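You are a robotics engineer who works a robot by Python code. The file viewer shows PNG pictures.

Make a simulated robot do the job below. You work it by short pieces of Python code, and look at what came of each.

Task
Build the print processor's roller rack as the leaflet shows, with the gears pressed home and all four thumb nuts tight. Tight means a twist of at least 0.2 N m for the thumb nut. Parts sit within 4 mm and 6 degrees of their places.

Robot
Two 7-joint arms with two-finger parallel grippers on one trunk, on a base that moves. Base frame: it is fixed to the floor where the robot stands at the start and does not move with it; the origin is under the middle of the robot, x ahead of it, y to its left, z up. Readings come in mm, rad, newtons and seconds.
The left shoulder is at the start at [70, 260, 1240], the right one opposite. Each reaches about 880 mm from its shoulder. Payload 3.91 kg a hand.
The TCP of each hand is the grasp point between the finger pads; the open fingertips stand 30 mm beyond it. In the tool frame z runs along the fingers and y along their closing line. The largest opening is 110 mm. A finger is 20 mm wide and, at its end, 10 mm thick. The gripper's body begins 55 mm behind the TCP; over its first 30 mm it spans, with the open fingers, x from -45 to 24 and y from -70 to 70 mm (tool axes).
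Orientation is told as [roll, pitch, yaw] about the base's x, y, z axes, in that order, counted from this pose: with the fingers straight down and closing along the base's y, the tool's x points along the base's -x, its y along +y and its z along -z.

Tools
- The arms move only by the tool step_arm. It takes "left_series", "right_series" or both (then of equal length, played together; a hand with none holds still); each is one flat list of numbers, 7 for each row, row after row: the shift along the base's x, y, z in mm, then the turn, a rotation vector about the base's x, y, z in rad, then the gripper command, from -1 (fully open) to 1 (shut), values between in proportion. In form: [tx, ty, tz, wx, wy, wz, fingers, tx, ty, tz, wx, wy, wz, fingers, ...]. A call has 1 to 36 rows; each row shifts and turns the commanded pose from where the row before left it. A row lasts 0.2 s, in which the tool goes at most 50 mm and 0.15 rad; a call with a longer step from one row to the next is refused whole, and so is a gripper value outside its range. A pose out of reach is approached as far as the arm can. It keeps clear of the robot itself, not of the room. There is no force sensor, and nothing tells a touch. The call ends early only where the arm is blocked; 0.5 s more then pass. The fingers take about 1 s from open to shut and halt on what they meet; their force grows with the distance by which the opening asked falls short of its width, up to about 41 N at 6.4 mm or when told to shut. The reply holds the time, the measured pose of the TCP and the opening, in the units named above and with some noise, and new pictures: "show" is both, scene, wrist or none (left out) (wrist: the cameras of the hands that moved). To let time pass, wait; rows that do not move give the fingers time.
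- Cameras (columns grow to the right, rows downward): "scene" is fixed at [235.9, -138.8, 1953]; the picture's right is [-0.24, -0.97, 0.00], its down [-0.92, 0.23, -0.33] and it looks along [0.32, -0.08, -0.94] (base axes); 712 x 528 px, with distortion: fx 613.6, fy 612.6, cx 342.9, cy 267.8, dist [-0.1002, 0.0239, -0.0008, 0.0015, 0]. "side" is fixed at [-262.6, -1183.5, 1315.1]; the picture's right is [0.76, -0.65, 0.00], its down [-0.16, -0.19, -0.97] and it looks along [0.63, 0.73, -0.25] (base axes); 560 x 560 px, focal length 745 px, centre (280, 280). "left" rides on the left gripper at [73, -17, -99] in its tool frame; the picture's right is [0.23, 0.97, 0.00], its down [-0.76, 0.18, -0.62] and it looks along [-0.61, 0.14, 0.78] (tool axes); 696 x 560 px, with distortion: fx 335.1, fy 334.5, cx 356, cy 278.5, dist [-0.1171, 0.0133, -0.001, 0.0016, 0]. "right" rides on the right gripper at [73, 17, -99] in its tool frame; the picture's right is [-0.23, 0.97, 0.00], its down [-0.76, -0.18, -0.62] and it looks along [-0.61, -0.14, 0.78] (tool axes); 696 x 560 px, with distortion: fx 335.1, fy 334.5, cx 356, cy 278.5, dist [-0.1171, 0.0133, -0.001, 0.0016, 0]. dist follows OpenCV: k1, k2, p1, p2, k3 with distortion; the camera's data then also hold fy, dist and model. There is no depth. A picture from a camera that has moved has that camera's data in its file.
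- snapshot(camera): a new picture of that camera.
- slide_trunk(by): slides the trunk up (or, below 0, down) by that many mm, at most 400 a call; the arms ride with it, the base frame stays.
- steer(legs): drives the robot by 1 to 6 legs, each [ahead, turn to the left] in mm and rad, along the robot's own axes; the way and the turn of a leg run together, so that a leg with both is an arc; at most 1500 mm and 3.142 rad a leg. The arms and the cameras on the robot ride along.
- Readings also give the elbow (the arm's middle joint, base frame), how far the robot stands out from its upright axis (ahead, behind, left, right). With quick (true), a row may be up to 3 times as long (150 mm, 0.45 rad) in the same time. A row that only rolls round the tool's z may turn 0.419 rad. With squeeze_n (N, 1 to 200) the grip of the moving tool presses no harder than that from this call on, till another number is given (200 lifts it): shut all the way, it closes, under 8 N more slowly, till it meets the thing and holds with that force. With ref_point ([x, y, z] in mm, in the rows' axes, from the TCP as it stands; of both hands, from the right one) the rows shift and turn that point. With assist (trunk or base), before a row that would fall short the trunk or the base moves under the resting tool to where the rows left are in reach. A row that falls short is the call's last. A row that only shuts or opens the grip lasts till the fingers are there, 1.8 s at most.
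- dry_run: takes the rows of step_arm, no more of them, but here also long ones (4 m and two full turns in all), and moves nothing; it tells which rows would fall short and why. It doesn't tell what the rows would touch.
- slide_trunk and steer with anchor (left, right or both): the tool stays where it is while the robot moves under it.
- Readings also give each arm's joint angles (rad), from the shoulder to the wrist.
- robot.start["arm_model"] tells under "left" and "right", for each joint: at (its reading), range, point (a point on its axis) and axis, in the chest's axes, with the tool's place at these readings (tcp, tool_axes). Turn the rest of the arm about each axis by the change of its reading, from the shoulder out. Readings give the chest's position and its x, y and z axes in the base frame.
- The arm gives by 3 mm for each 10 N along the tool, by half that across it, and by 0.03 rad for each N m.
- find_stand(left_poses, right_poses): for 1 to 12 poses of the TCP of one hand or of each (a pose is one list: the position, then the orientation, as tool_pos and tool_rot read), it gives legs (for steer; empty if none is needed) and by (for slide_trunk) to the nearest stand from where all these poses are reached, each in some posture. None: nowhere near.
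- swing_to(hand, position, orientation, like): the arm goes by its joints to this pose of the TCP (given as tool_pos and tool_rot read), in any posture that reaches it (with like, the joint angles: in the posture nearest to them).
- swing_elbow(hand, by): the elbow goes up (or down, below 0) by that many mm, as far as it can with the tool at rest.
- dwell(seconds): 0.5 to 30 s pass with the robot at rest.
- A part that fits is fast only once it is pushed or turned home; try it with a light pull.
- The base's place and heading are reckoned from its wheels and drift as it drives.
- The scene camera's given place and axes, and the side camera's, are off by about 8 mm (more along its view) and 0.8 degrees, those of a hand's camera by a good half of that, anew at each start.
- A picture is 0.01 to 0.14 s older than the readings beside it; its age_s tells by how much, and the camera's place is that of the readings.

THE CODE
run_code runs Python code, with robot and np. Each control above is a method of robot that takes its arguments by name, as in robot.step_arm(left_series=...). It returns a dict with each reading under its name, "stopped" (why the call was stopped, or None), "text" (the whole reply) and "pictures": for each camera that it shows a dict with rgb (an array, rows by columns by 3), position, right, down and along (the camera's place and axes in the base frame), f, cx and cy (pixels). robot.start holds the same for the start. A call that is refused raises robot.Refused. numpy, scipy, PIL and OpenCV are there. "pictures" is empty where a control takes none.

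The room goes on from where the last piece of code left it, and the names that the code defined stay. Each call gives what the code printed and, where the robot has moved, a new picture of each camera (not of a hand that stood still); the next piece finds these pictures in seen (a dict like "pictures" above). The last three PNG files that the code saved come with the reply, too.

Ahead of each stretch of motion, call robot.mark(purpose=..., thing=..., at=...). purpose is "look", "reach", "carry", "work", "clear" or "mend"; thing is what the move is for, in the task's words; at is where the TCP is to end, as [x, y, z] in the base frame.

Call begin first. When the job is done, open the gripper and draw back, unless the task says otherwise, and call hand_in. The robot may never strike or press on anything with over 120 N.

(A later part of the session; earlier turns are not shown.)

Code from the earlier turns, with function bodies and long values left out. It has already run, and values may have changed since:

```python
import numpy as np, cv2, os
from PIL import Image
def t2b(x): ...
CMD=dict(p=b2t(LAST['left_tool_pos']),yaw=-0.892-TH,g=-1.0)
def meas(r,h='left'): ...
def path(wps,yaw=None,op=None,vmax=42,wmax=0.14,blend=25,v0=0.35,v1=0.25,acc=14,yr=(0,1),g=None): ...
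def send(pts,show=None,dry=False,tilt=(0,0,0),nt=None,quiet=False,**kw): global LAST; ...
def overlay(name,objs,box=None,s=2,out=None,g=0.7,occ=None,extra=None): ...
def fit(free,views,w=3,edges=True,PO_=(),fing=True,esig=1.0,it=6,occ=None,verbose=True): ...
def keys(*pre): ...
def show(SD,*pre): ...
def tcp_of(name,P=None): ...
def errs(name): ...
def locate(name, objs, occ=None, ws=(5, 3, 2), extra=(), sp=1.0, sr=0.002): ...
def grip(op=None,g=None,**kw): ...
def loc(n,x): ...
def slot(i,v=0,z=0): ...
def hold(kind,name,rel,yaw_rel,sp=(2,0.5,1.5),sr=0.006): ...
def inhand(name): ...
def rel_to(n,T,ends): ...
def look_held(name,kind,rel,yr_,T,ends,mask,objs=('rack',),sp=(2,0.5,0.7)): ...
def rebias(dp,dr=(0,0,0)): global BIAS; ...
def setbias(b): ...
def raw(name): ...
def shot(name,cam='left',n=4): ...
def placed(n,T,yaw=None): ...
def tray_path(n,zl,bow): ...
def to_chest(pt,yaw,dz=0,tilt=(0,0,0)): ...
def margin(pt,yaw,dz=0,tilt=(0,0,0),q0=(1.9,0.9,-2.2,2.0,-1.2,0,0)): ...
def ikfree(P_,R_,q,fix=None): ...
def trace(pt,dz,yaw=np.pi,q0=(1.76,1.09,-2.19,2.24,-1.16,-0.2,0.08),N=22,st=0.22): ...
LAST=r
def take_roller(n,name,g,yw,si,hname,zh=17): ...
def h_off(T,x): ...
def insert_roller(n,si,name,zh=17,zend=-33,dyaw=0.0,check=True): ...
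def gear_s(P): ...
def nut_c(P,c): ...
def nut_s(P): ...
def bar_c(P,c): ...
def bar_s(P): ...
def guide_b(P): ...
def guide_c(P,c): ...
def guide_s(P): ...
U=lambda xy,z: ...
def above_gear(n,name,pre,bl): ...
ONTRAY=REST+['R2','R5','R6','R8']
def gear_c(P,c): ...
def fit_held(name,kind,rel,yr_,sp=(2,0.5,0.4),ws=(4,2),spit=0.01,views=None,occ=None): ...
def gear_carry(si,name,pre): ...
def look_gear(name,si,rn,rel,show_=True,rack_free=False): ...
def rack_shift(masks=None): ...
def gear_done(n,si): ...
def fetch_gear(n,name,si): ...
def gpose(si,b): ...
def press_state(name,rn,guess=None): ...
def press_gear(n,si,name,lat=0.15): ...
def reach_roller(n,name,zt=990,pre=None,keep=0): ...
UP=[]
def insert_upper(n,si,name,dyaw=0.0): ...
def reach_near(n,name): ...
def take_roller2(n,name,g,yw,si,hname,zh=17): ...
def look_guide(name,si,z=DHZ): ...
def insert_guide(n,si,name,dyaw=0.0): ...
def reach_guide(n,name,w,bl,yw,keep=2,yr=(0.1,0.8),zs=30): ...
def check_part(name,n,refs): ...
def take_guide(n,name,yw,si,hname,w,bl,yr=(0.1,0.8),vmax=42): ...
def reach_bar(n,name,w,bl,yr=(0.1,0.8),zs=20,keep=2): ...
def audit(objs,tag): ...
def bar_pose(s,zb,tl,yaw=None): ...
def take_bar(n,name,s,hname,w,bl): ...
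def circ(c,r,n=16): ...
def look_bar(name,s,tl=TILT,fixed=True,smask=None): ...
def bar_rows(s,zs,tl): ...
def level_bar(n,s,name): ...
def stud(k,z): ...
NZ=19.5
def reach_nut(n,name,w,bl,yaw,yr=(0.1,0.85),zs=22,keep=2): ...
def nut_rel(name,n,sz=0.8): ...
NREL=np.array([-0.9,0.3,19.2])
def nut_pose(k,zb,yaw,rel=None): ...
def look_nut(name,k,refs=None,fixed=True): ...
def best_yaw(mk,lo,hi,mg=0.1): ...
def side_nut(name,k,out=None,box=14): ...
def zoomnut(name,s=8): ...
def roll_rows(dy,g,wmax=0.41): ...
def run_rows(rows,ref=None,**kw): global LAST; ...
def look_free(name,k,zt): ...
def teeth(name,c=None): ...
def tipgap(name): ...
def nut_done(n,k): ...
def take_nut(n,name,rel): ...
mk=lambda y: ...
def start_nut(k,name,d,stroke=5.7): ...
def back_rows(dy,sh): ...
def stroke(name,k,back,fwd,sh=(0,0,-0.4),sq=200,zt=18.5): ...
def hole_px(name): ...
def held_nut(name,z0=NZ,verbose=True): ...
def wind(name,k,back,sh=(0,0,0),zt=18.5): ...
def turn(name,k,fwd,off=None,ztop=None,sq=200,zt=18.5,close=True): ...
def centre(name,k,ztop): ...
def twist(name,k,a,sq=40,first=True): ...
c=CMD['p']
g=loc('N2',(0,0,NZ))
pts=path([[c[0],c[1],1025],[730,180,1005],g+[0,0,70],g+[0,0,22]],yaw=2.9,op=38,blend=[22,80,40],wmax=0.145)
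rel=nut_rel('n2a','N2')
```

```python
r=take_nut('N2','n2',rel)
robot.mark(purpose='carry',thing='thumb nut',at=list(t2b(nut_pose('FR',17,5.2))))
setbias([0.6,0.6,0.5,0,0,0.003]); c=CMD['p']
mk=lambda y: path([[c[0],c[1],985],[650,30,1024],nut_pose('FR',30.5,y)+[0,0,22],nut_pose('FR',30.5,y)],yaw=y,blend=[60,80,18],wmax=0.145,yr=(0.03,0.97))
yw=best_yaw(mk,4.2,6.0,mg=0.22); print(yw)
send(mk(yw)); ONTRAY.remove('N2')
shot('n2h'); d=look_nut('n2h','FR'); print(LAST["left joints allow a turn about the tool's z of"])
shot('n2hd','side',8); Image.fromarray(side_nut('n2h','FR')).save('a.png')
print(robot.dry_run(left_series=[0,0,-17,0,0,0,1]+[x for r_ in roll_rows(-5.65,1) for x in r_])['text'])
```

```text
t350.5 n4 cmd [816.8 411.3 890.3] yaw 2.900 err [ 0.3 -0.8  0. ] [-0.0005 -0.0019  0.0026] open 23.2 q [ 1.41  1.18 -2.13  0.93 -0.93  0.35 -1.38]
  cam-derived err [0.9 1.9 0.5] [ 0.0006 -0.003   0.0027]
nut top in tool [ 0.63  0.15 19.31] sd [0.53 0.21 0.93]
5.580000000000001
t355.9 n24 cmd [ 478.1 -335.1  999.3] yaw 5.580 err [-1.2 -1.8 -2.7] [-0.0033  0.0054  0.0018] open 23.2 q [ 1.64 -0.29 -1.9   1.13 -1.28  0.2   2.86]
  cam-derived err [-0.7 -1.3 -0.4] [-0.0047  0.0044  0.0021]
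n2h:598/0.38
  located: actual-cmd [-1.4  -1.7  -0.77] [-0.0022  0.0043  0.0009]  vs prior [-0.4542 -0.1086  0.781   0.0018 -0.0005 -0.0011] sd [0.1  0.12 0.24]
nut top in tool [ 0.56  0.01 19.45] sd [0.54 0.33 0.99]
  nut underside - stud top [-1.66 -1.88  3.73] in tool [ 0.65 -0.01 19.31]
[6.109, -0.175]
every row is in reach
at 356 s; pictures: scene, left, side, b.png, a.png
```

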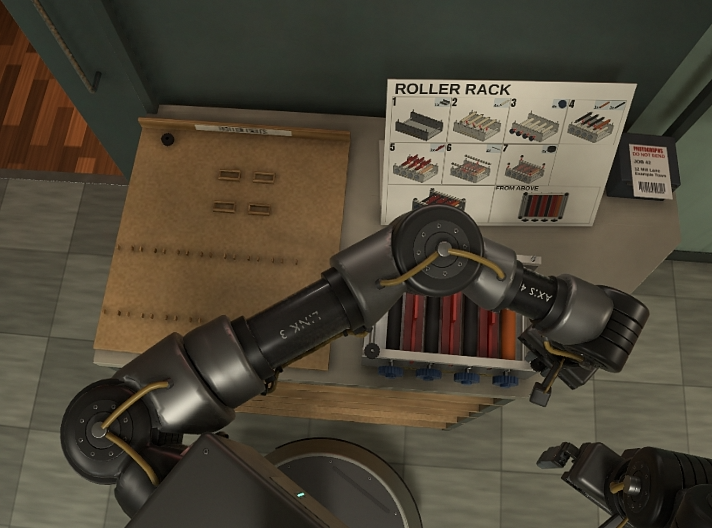

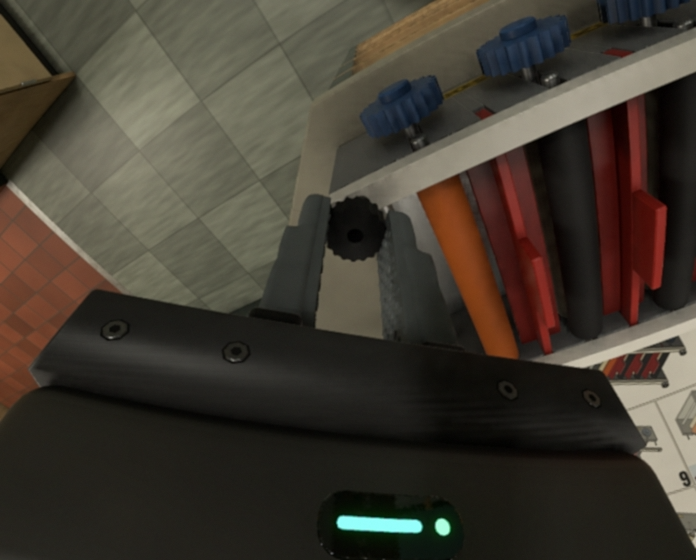

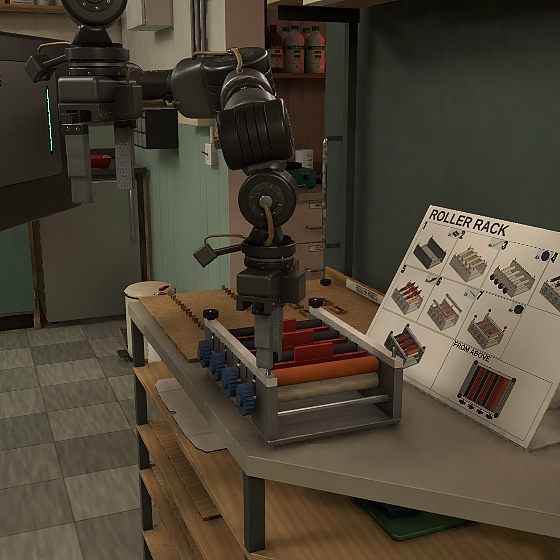

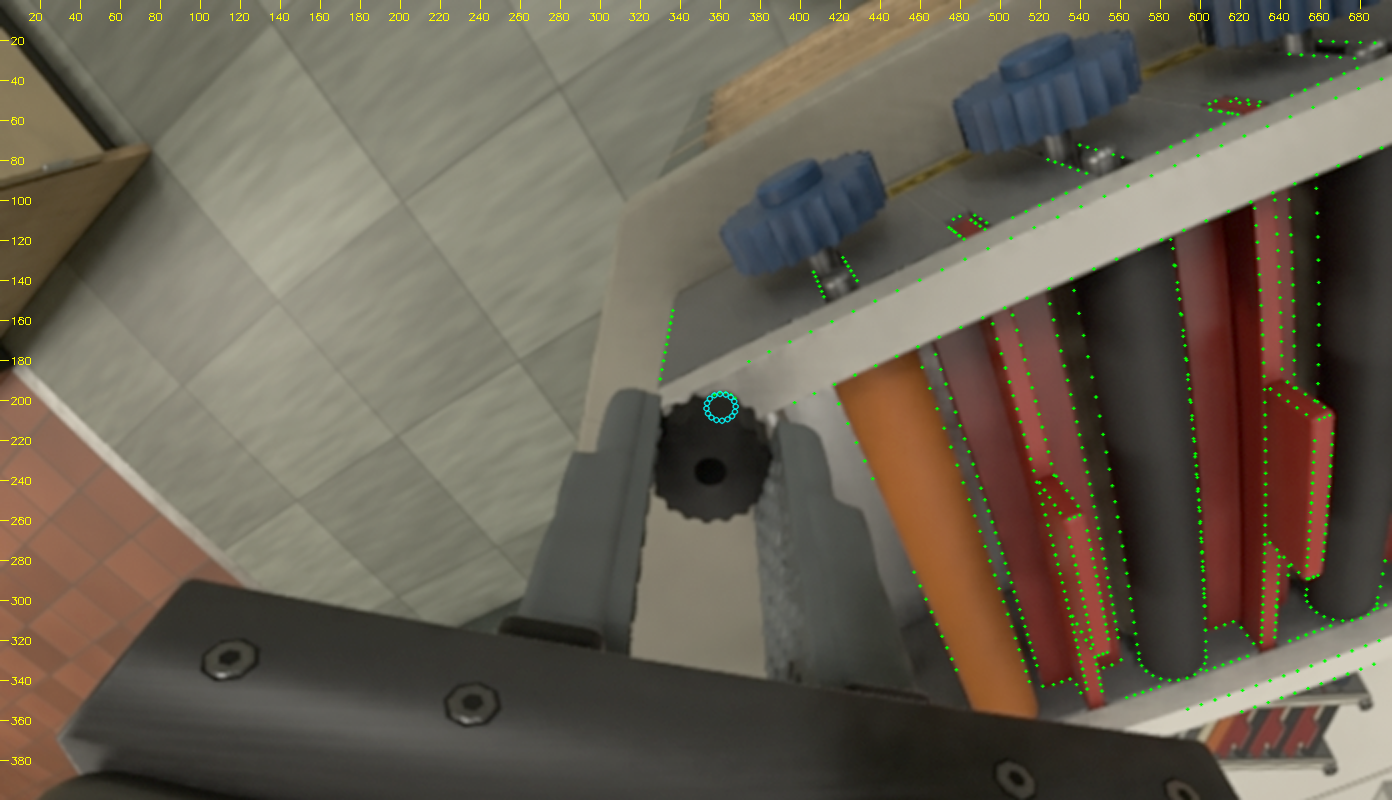

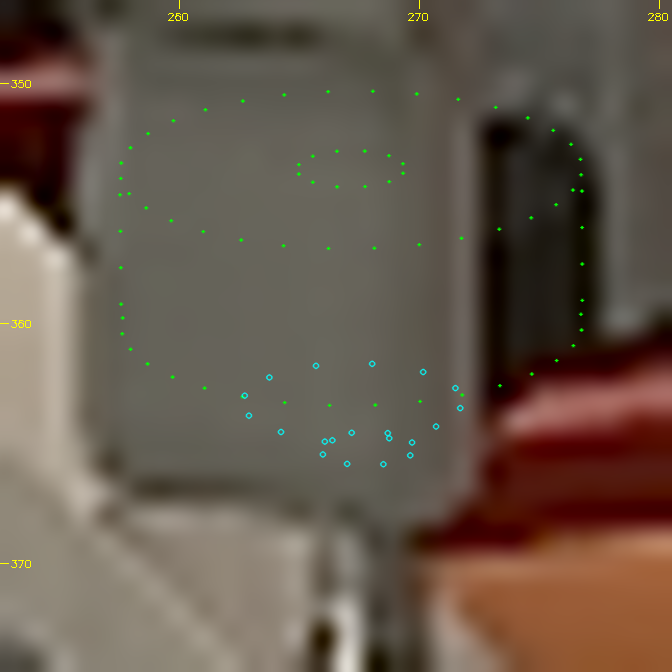

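```python
e=errs('n2h')[0]; rebias(np.r_[0.7*e[:2],0.6*e[2]]); yw=CMD['yaw']
send([(*nut_pose('FR',z,yw),yw,1) for z in(29,27.5)])
shot('n2h'); d=look_nut('n2h','FR'); os.remove('b.png')
```

```text
t356.8 n2 cmd [ 478.2 -335.   996.3] yaw 5.580 err [ 0.9 -1.3 -1.3] [-0.0032  0.004  -0.0002] open 23.2 q [ 1.63 -0.28 -1.9   1.14 -1.27  0.2   2.86]
  cam-derived err [-0.3 -1.8 -0.5] [-0.0037  0.0053  0.0005]
n2h:585/0.37
  located: actual-cmd [ 0.12 -0.14 -0.6 ] [-0.0013  0.0042  0.0003]  vs prior [-0.1786  1.4221  0.3006  0.0021 -0.0004  0.0001] sd [0.1  0.12 0.23]
nut top in tool [ 0.54  0.03 19.48] sd [0.52 0.32 0.96]
  nut underside - stud top [-0.01 -0.18  0.9 ] in tool [ 0.64  0.01 19.31]
at 357 s; pictures: scene, side
```

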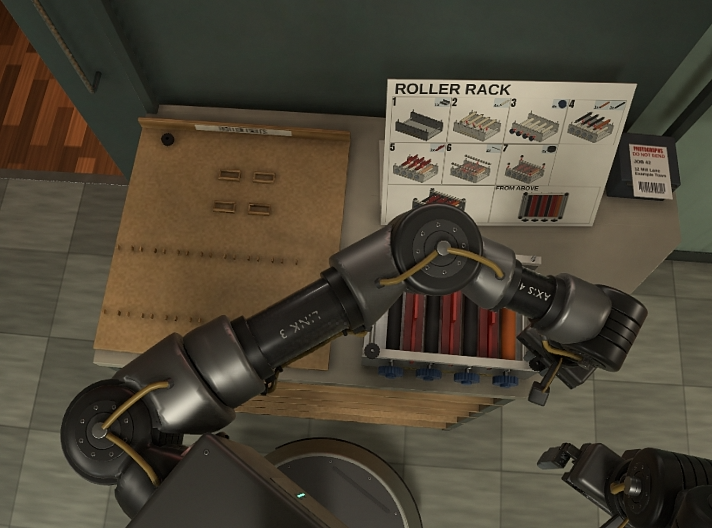

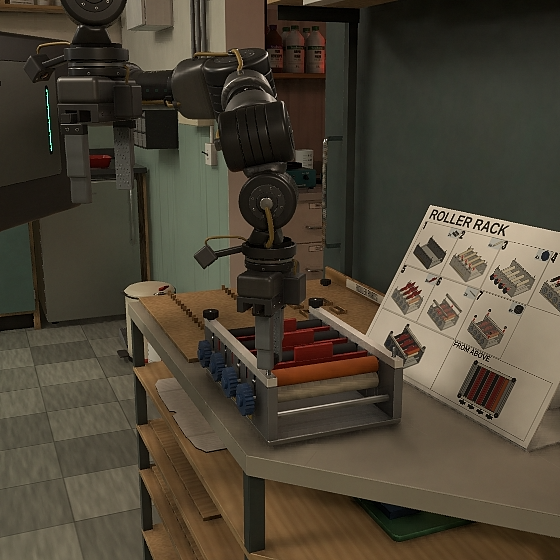

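```python
def seat_and_start(k,name,d,stroke=5.68):
    dz=-(8.8+2.8+d[2]); n=int(np.ceil(-dz/2.7))
    run_rows([[-0.4*d[0]*(i==0),-0.4*d[1]*(i==0),dz/n,0,0,0,1] for i in range(n)])
    shot(name+'i'); d=look_nut(name+'i',k); assert -10.5<d[2]<-7.5 and np.hypot(*d[:2])<1.8,'not at the thread'
    robot.mark(purpose='work',thing='thumb nut',at=list(t2b(nut_pose(k,12.9,CMD['yaw']))))
    run_rows(roll_rows(-stroke,1),ref=(NREL[0],0,0))
    shot(name+'m'); r=look_free(name+'m',k,NREL[2]); print(teeth(name+'m'),tipgap(name+'i'),tipgap(name+'m')); return r
r=seat_and_start('FR','n2',d); os.remove('b.png')
Image.fromarray(np.hstack([zoomnut('n2i'),zoomnut('n2m')])).save('a.png'); print(LAST["left joints allow a turn about the tool's z of"])
```

```text
t358.0 n5 cmd [ 478.2 -334.9  983.8] yaw 5.580 err [ 0.7 -1.3  1.4] [-0.0032  0.004  -0.0002] open 23.2 q [ 1.61 -0.28 -1.91  1.12 -1.26  0.19  2.85]
  cam-derived err [-0.1 -0.7  2.5] [-0.0019  0.0042  0.0005]
n2i:551/0.38
  located: actual-cmd [-0.35  0.13  2.9 ] [-0.0007  0.0032 -0.0009]  vs prior [-0.6111  1.1338  0.9431  0.0018 -0.0009 -0.001 ] sd [0.1  0.11 0.23]
nut top in tool [ 0.62  0.15 19.41] sd [0.52 0.33 0.95]
  nut underside - stud top [-0.39  0.31 -8.1 ] in tool [ 0.68  0.14 19.31]
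t361.5 n15 cmd [ 478.4 -334.5  983.8] yaw -0.100 err [ 0.  -0.3  2.1] [-0.0009  0.0011 -0.0074] open 22.9 q [ 1.76 -0.34 -2.19  1.23 -0.96  0.39 -2.63]
  cam-derived err [-0.6 -0.9  2.6] [-0.0005 -0.001  -0.004 ]
n2m:345/0.35
  located: actual-cmd [-0.49 -0.03  2.03] [-0.0004 -0.002  -0.0061]  vs prior [-0.1824  0.568  -0.3159  0.0003 -0.0021 -0.0004] sd [0.17 0.13 0.27]
nut top in tool [ 0.72  0.37 19.11] sd [0.55 0.24 0.95]
  nut top - stud top [-0.47  0.44  4.73]  TCP - stud top [ 0.17  0.   23.84]
[(np.float64(10.5), np.float64(0.3)), (np.float64(8.9), np.float64(0.31))] 7.0 6.4
[0.524, -5.934]
at 361 s; pictures: scene, left, side, a.png
```

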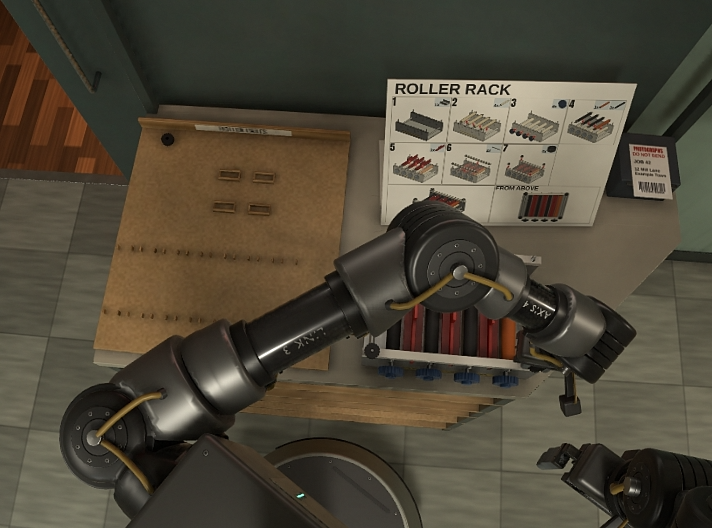

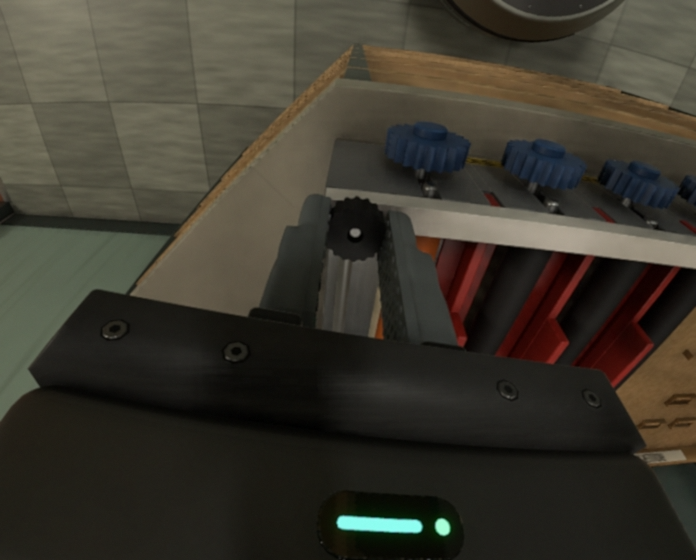

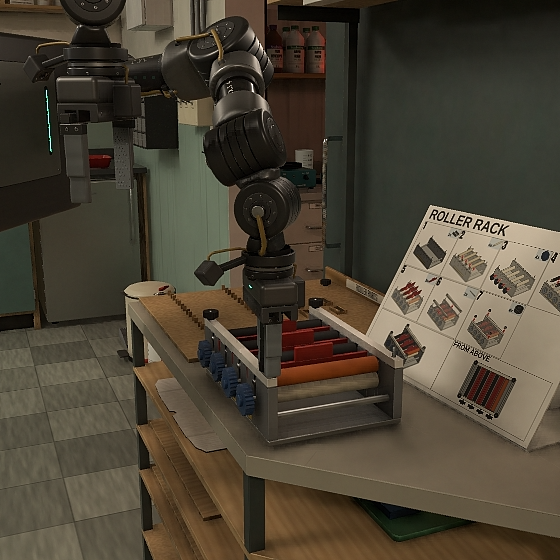

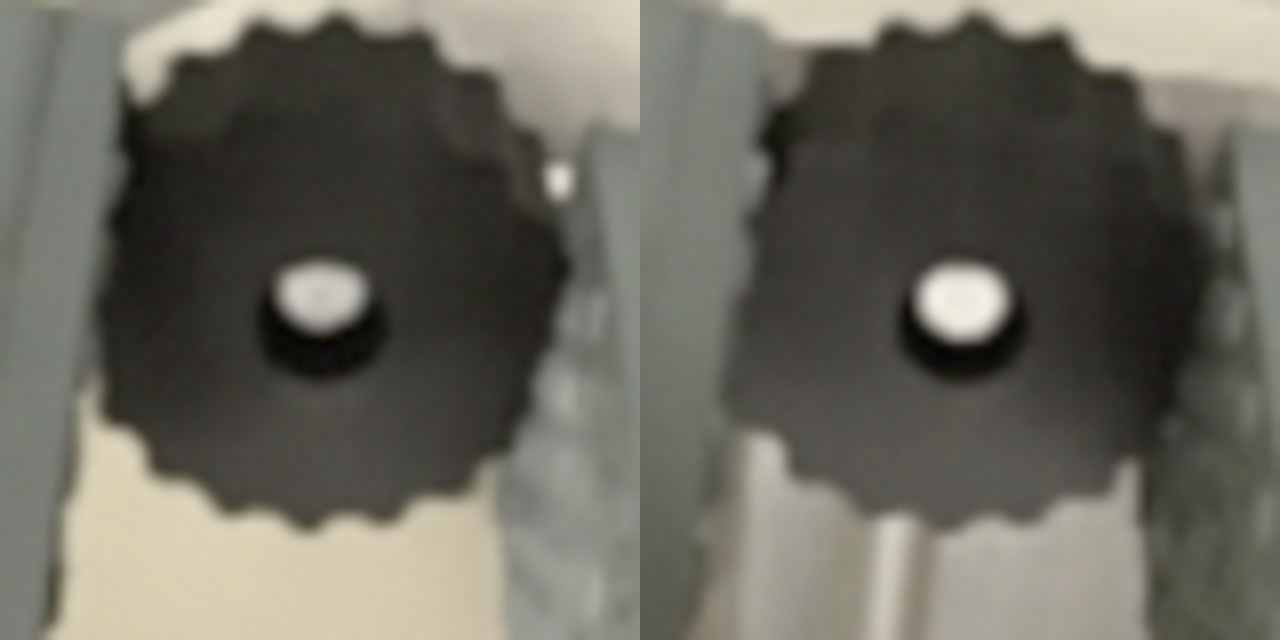

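```python
for i,(zt_,bk) in enumerate(((4.2,5.7),(3.3,5.8),(2.4,5.8))):
    a,b='n2w%d'%i,'n2t%d'%i
    wind(a,'FR',bk); off=centre(a,'FR',zt_); assert np.hypot(*off[:2])<3
    lag=turn(b,'FR',5.8,off,zt_-0.4)
    assert lag<0.007
Image.fromarray(np.hstack([zoomnut('n2t0'),zoomnut('n2t1'),zoomnut('n2t2')])).save('a.png')
```

```text
t365.8 n16 cmd [ 478.4 -334.5  983.8] yaw 5.600 err [ 1.2 -0.3 -0.3] [ 0.001   0.0044 -0.0012] open 33.9 q [ 1.52 -0.28 -1.81  1.06 -1.35  0.07  2.79]
  cam-derived err [ 1.  -0.2  1.3] [ 0.0021  0.0009 -0.0002]
n2w0:508/0.35
  located: actual-cmd [0.41 0.23 0.54] [ 0.0032  0.0011 -0.001 ]  vs prior [-0.6696  0.4865  0.0418  0.0016 -0.0015 -0.0003] sd [0.1  0.11 0.23]
nut top in tool [ 0.77 -0.75 18.21] sd [0.36 0.21 0.71]
  nut top - stud top [-0.02  0.22  4.14]  TCP - stud top [ 1.07  0.26 22.35]
  off [ 1.31  0.41 22.35]
t370.1 n18 cmd [ 477.4 -334.8  983.8] yaw -0.200 err [ 1.6 -0.2 -0.8] [ 0.0022  0.0006 -0.0064] open 24.1 q [ 1.74 -0.36 -2.25  1.22 -0.91  0.39 -2.71]
  cam-derived err [-0.3 -0.5  0.8] [ 0.0007 -0.0005 -0.0064]
n2t0:410/0.46
  located: actual-cmd [ 0.19  0.15 -0.34] [ 0.0018 -0.0026 -0.0051]  vs prior [-0.475   0.5056 -0.3486  0.0004 -0.0026  0.0013] sd [0.16 0.12 0.26]
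nut top in tool [-0.06  0.04 18.46] sd [0.55 0.22 0.91]
  nut top - stud top [ 0.04 -0.04  2.98]  TCP - stud top [-0.07 -0.11 21.44]
   [(13.0, 0.34), (15.1, 0.36)] 6.0 lag -0.0064 -0.0021
t374.1 n17 cmd [ 477.4 -334.8  983.8] yaw 5.600 err [ 1.9 -0.3 -0.9] [0.0014 0.0001 0.0038] open 34.3 q [ 1.54 -0.29 -1.85  1.07 -1.32  0.1   2.82]
  cam-derived err [-0.9  0.1  1. ] [0.0034 0.0012 0.0047]
n2w1:507/0.31
  located: actual-cmd [-0.43  0.34  0.16] [ 0.0046 -0.0005  0.003 ]  vs prior [-0.9189  0.4233  0.1096  0.0022 -0.0012 -0.0012] sd [0.1  0.11 0.23]
nut top in tool [-0.25  0.33 18.19] sd [0.38 0.22 0.71]
  nut top - stud top [-0.28  0.26  3.75]  TCP - stud top [-0.69  0.08 21.94]
  off [-0.46  0.28 21.94]
t378.5 n17 cmd [ 477.4 -334.8  983.8] yaw -0.200 err [ 1.3 -0.8 -0.5] [-0.0004 -0.002  -0.0004] open 24.5 q [ 1.73 -0.35 -2.21  1.22 -0.96  0.36 -2.73]
  cam-derived err [0.4 0.2 0.8] [-0.0013 -0.0015 -0.0009]
n2t1:398/0.46
  located: actual-cmd [-0.07  0.19 -0.62] [ 0.0003 -0.0041 -0.0012]  vs prior [-0.9601  0.4876 -0.7685  0.0012 -0.0023 -0.0005] sd [0.16 0.12 0.27]
nut top in tool [-0.08 -0.21 18.54] sd [0.53 0.2  0.89]
  nut top - stud top [-0.22 -0.28  2.62]  TCP - stud top [-0.34 -0.06 21.16]
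   [(6.6, 0.32), (10.3, 0.32)] 5.0 lag -0.0004 0.0018
t382.9 n17 cmd [ 477.4 -334.8  983.8] yaw 5.600 err [ 1.1 -0.1 -0.6] [ 0.002   0.0009 -0.0012] open 33.6 q [ 1.53 -0.29 -1.84  1.07 -1.33  0.09  2.81]
  cam-derived err [0.3 0.4 1.2] [ 0.0028 -0.0001 -0.0004]
n2w2:513/0.34
  located: actual-cmd [ 0.05  0.39 -0.08] [ 0.0044 -0.0007 -0.0024]  vs prior [-0.6232  0.2277 -0.3841  0.002  -0.0011 -0.0017] sd [0.1  0.11 0.23]
nut top in tool [ 0.26  0.02 18.56] sd [0.38 0.21 0.7 ]
  nut top - stud top [-0.38  0.4   3.13]  TCP - stud top [-0.21  0.13 21.69]
  off [ 0.01  0.3  21.69]
t387.4 n18 cmd [ 477.4 -335.   982.9] yaw -0.200 err [ 1.7 -0.2 -0.4] [ 0.0026  0.0025 -0.0054] open 23.0 q [ 1.76 -0.36 -2.25  1.22 -0.91  0.4  -2.7 ]
  cam-derived err [-0.4  0.   0.1] [ 0.0009  0.0016 -0.0054]
n2t2:401/0.43
  located: actual-cmd [-0.16  0.51  0.11] [ 0.0029 -0.0002 -0.0053]  vs prior [-0.8151  0.5686  0.2918  0.0012 -0.0023  0.0001] sd [0.16 0.12 0.26]
nut top in tool [ 0.22 -0.39 19.03] sd [0.56 0.21 0.91]
  nut top - stud top [-0.71 -0.24  2.02]  TCP - stud top [-0.42  0.04 21.05]
   [(15.4, 0.32), (2.3, 0.37)] 3.7 lag -0.0054 -0.0023
at 387 s; pictures: scene, left, side, a.png
```

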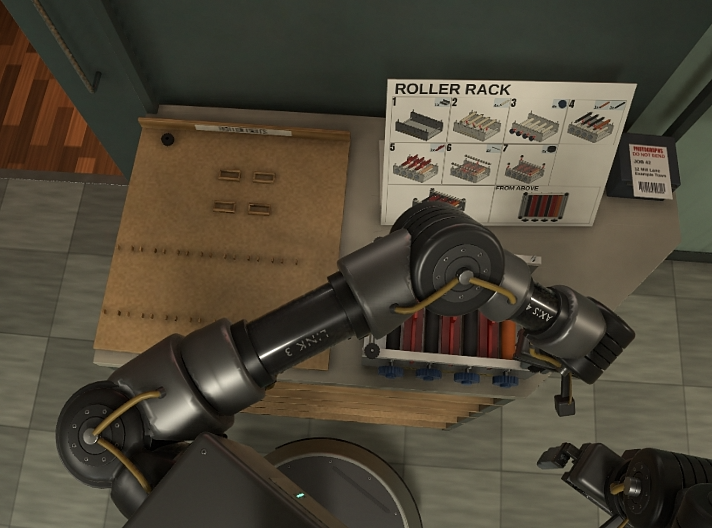

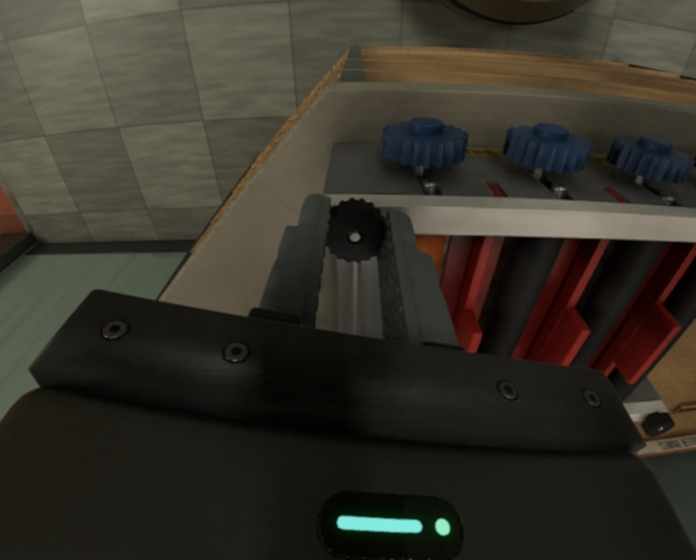

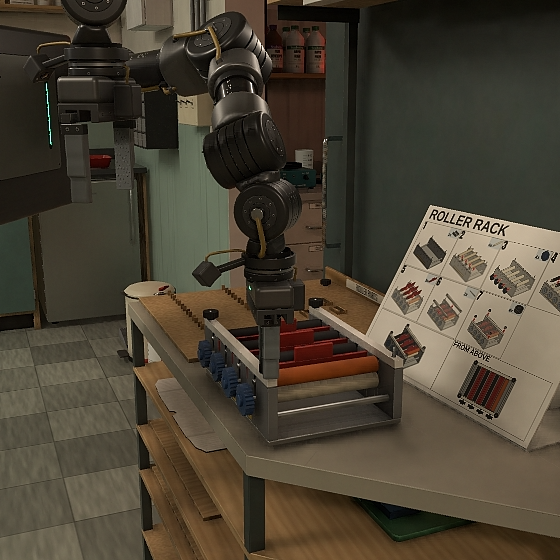

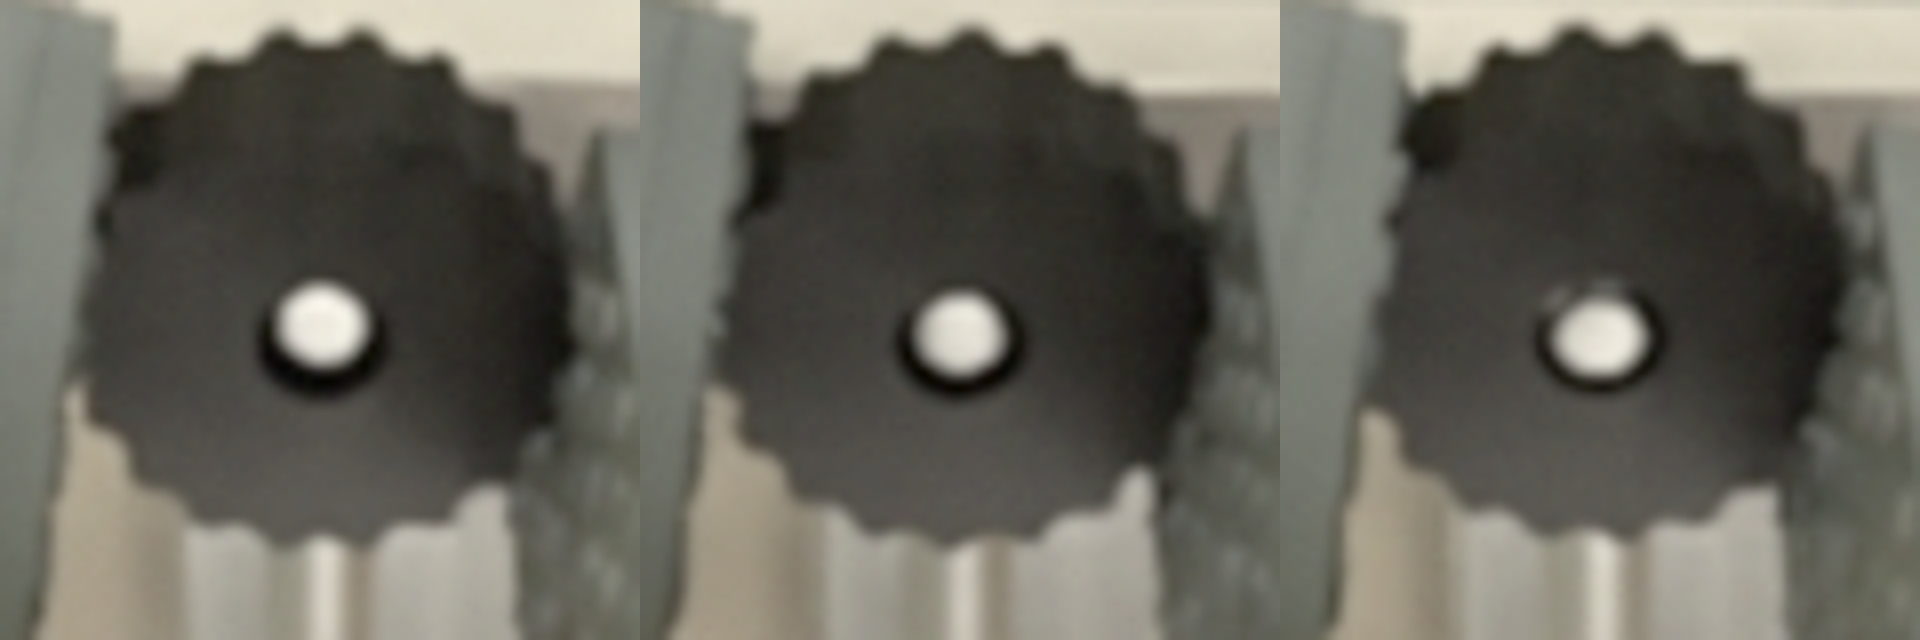

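```python
wind('n2w3','FR',5.85); off=centre('n2w3','FR',1.6); assert np.hypot(*off[:2])<3
turn('n2t3','FR',4.6,off,1.2)
Image.fromarray(np.hstack([zoomnut('n2w3'),zoomnut('n2t3')])).save('a.png')
```

```text
t391.5 n17 cmd [ 477.4 -335.   982.9] yaw 5.650 err [ 0.5 -0.8 -0.8] [0.     0.     0.0018] open 34.2 q [ 1.56 -0.29 -1.86  1.09 -1.31  0.12  2.89]
  cam-derived err [-1.2  0.4  0.7] [ 0.0005 -0.0001  0.0001]
n2w3:486/0.33
  located: actual-cmd [-0.86  0.27 -0.39] [ 0.0018 -0.0019  0.0008]  vs prior [-0.5518  0.4659 -0.3092  0.0015 -0.0019 -0.0001] sd [0.11 0.11 0.23]
nut top in tool [-0.16  0.92 18.79] sd [0.39 0.19 0.71]
  nut top - stud top [-0.42  0.48  1.77]  TCP - stud top [-1.13 -0.2  20.56]
  off [-0.76 -0.14 20.56]
t395.5 n15 cmd [ 478.  -334.9  982.3] yaw 1.050 err [-0.3 -1.9 -0.4] [0.0016 0.0048 0.0086] open 22.7 q [ 1.67 -0.32 -2.1   1.16 -1.07  0.3  -1.56]
  cam-derived err [-1.2 -2.4  1.6] [-0.0006  0.0018  0.0073]
n2t3:78/0.26
  located: actual-cmd [-1.22 -2.   -0.03] [0.0004 0.0044 0.0078]  vs prior [-0.4771  0.1412 -0.6141 -0.0001  0.0011 -0.0002] sd [0.18 0.29 0.44]
nut top in tool [-1.77 -0.05 18.79] sd [0.27 0.56 0.93]
  nut top - stud top [-0.13 -0.85  1.52]  TCP - stud top [-0.96 -2.38 20.32]
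   [(9.8, 0.47), (15.0, 0.13)] 2.8 lag 0.0086 0.0108
at 395 s; pictures: scene, left, side, a.png
```

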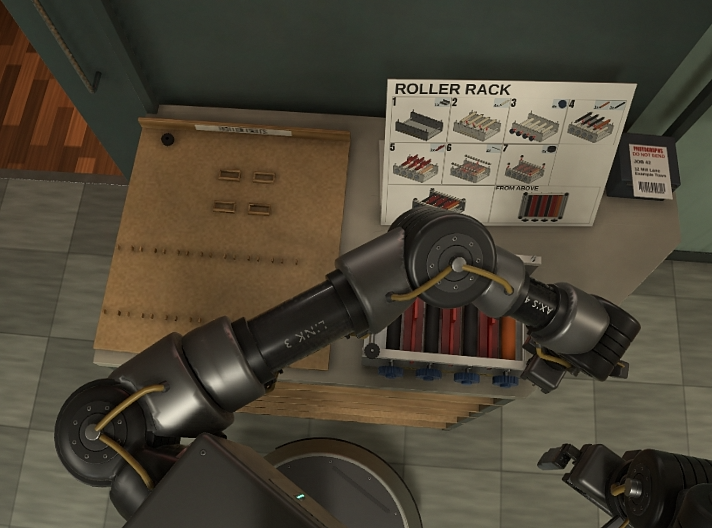

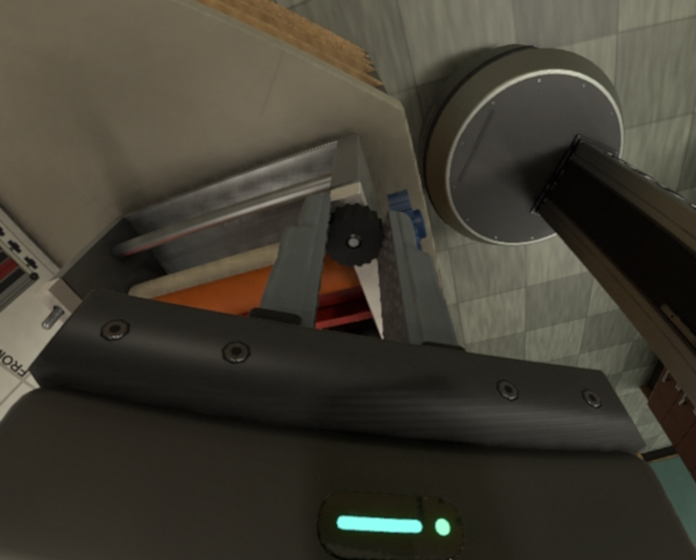

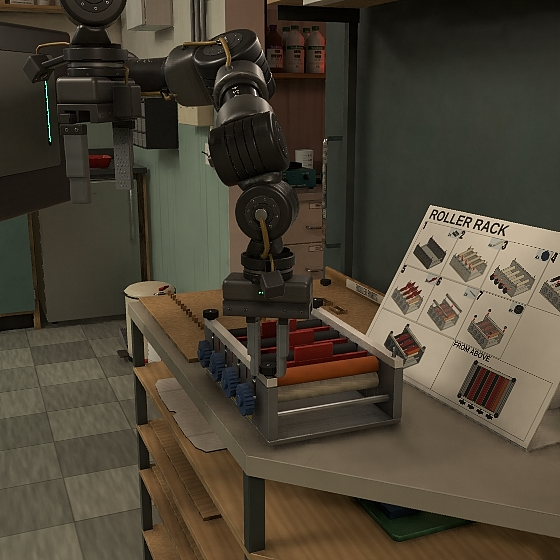

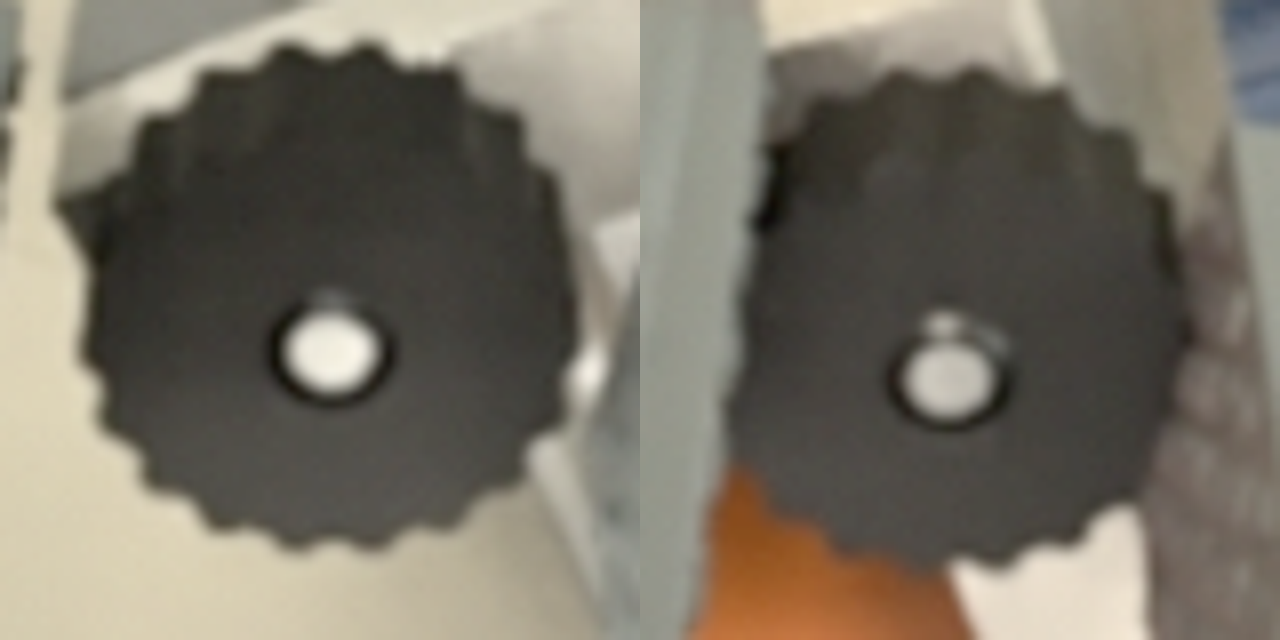

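```python
def snug(name,k,a=0.47):
    run_rows([[0,0,0,0,0,-a*f,1] for f in(0.3,0.35,0.25,0.1)],squeeze_n=200)
    shot(name,n=2); r=look_free(name,k,18.7); lag=meas(LAST)[1][2]; print('  ',[(float(a),float(b)) for a,b in teeth(name)],tipgap(name),'lag %.4f %.4f'%(lag,errs(name)[1][2])); return lag
snug('n2t4','FR')
Image.fromarray(np.hstack([zoomnut('n2t3'),zoomnut('n2t4')])).save('a.png')
```

```text
t396.8 n4 cmd [ 478.  -334.9  982.3] yaw 0.580 err [-1.9 -1.4 -1.1] [-0.0008  0.0067  0.0076] open 22.7 q [ 1.66 -0.32 -2.09  1.16 -1.09  0.29 -2.04]
  cam-derived err [-2.7 -1.   1.1] [-0.0011  0.0067  0.0092]
n2t4:68/0.21
  located: actual-cmd [-1.61 -0.82 -0.54] [-0.0009  0.0067  0.0073]  vs prior [ 0.6715  0.377  -0.5196  0.0001  0.     -0.0011] sd [0.29 0.28 0.57]
nut top in tool [-2.22 -0.18 19.37] sd [0.39 0.41 0.9 ]
  nut top - stud top [ 0.47 -0.14  0.42]  TCP - stud top [-1.35 -1.2  19.8 ]
   [(12.1, 0.44), (14.2, 0.37)] 2.8 lag 0.0076 0.0073
at 397 s; pictures: scene, left, side, a.png
```

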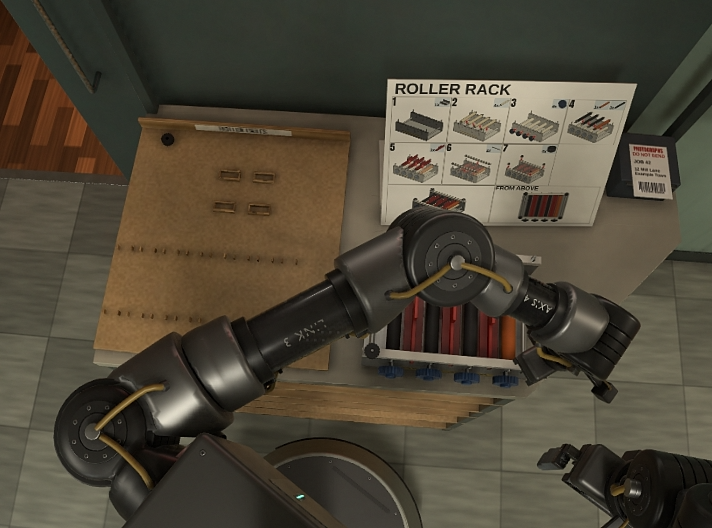

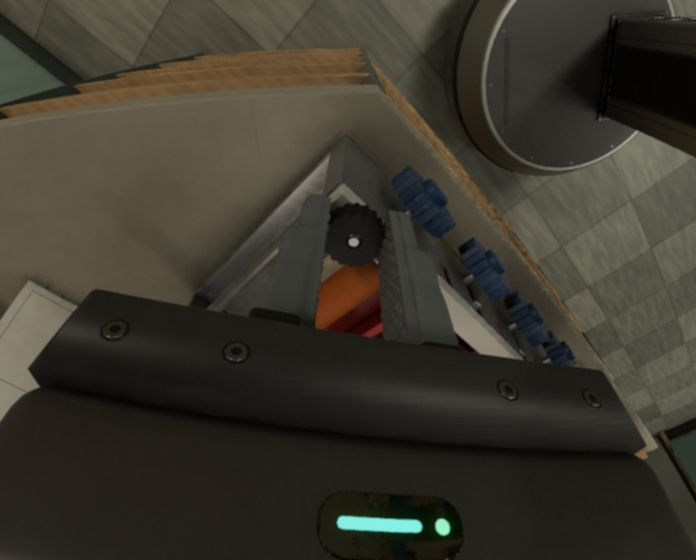

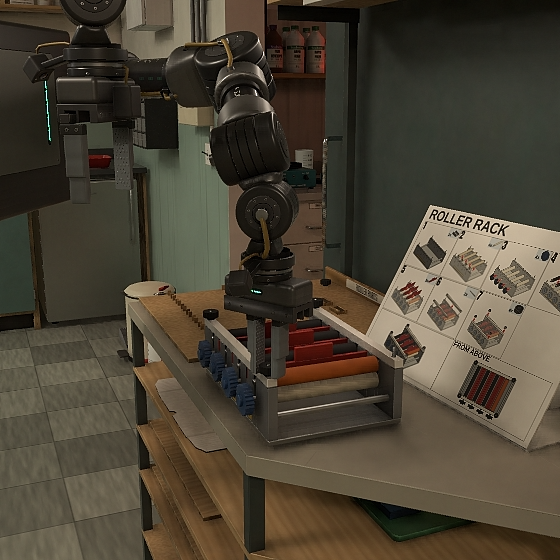

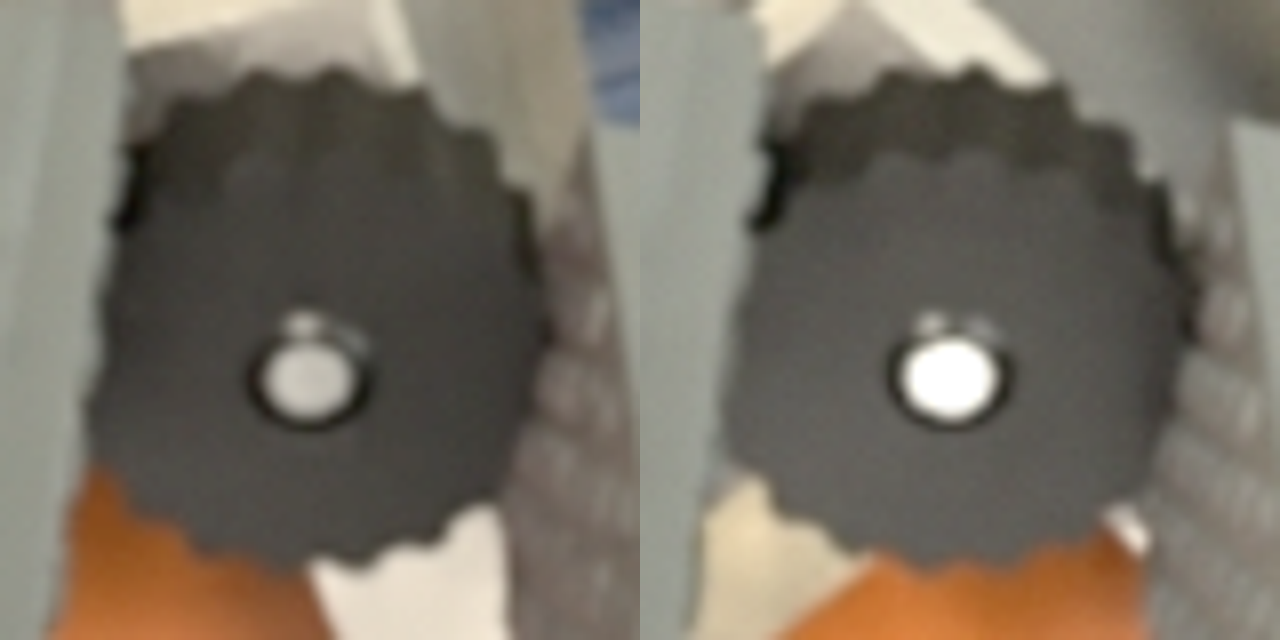

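```python
snug('n2t5','FR')
Image.fromarray(np.hstack([zoomnut('n2t4'),zoomnut('n2t5')])).save('a.png')
```

```text
t397.9 n4 cmd [ 478.  -334.9  982.3] yaw 0.110 err [-1.4  0.4 -1.1] [0.0011 0.0072 0.0216] open 23.2 q [ 1.68 -0.33 -2.13  1.18 -1.04  0.32 -2.47]
  cam-derived err [-2.7  0.2  0. ] [0.0001 0.0052 0.0193]
n2t5:290/0.27
  located: actual-cmd [-2.38 -0.01  0.18] [0.0019 0.0054 0.0208]  vs prior [-0.317  -0.3385  0.7319  0.0013 -0.0008  0.0003] sd [0.18 0.16 0.29]
nut top in tool [-1.89 -0.23 19.4 ] sd [0.53 0.28 0.92]
  nut top - stud top [-0.31 -0.33  1.11]  TCP - stud top [-2.11 -0.39 20.52]
   [(8.2, 0.31), (12.8, 0.36)] 3.2 lag 0.0216 0.0208
at 398 s; pictures: scene, left, side, a.png
```

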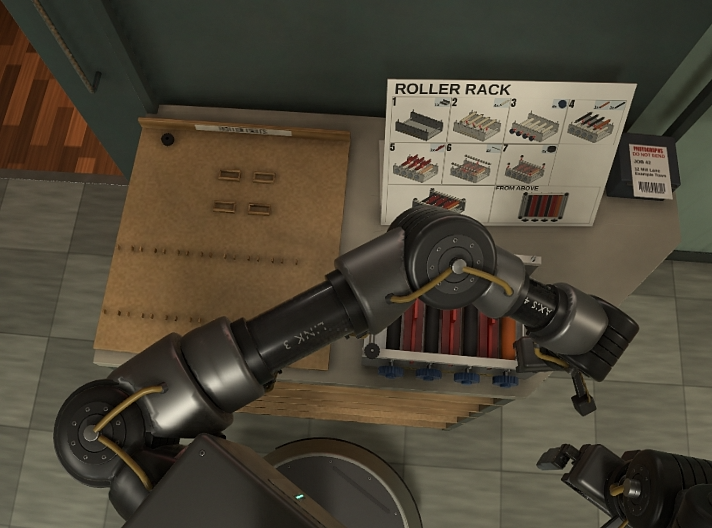

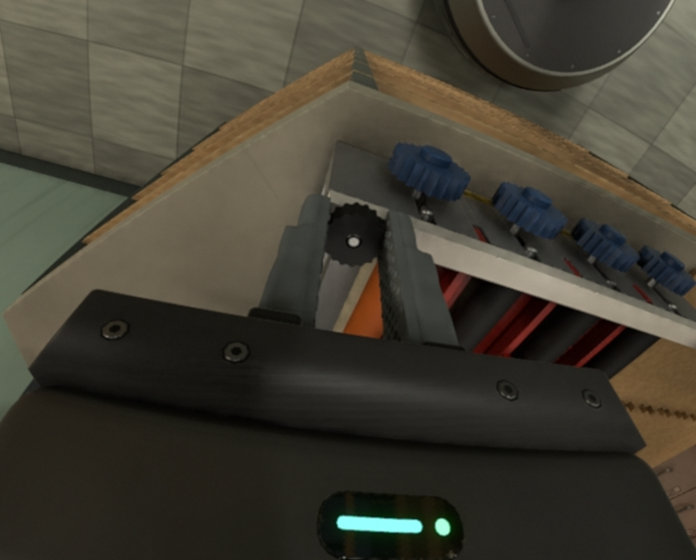

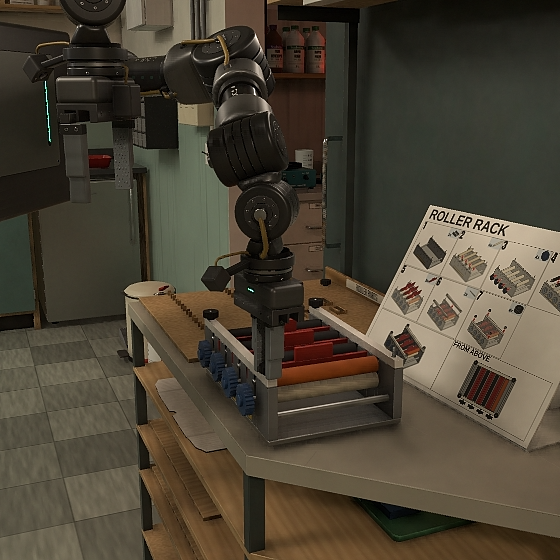

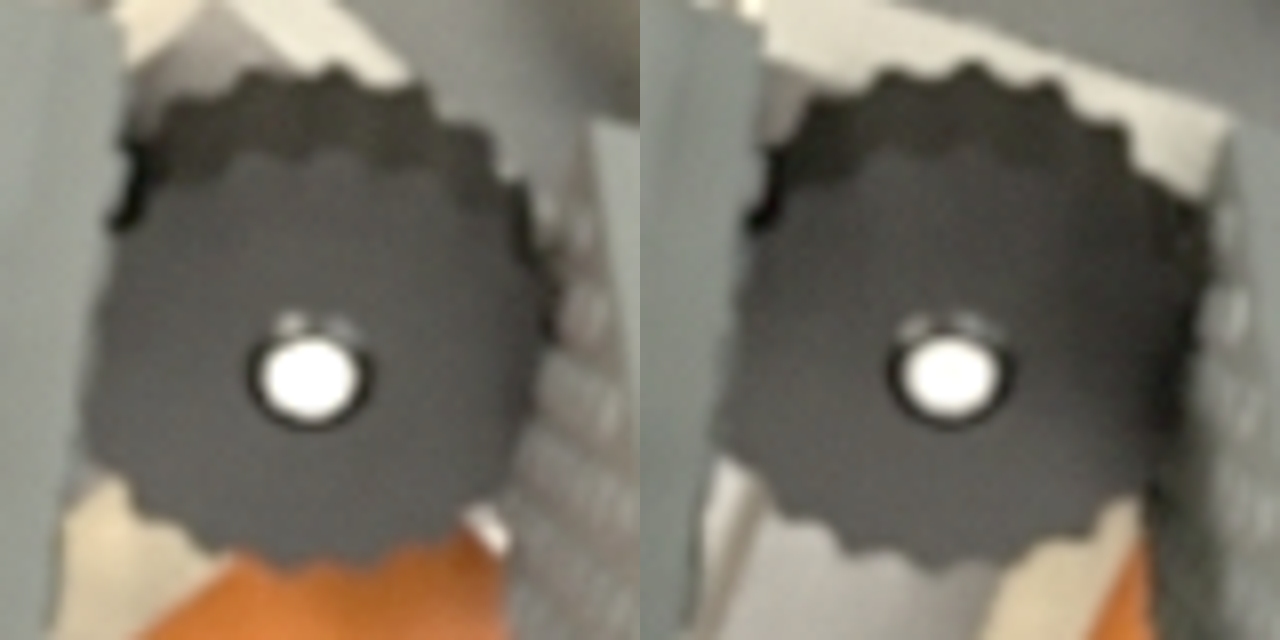

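```python
shot('ps','scene',8); shot('pd','side',8)
def vline(v,l): return np.array([[v,l,z] for z in np.arange(857,1400,25)])
X=np.vstack([vline(950,440)])
a=overlay('ps',[],(20,0,220,180),5,extra=np.vstack([X,[[913,l,857] for l in range(100,450,20)],[[913,l,887] for l in range(100,450,20)]]))
b=overlay('pd',[],(290,130,390,310),5,extra=np.vstack([X,[[913,l,857] for l in range(100,450,20)]]))
Image.fromarray(np.hstack([a,b])).save('a.png')
```

```text
at 398 s; pictures: a.png
```

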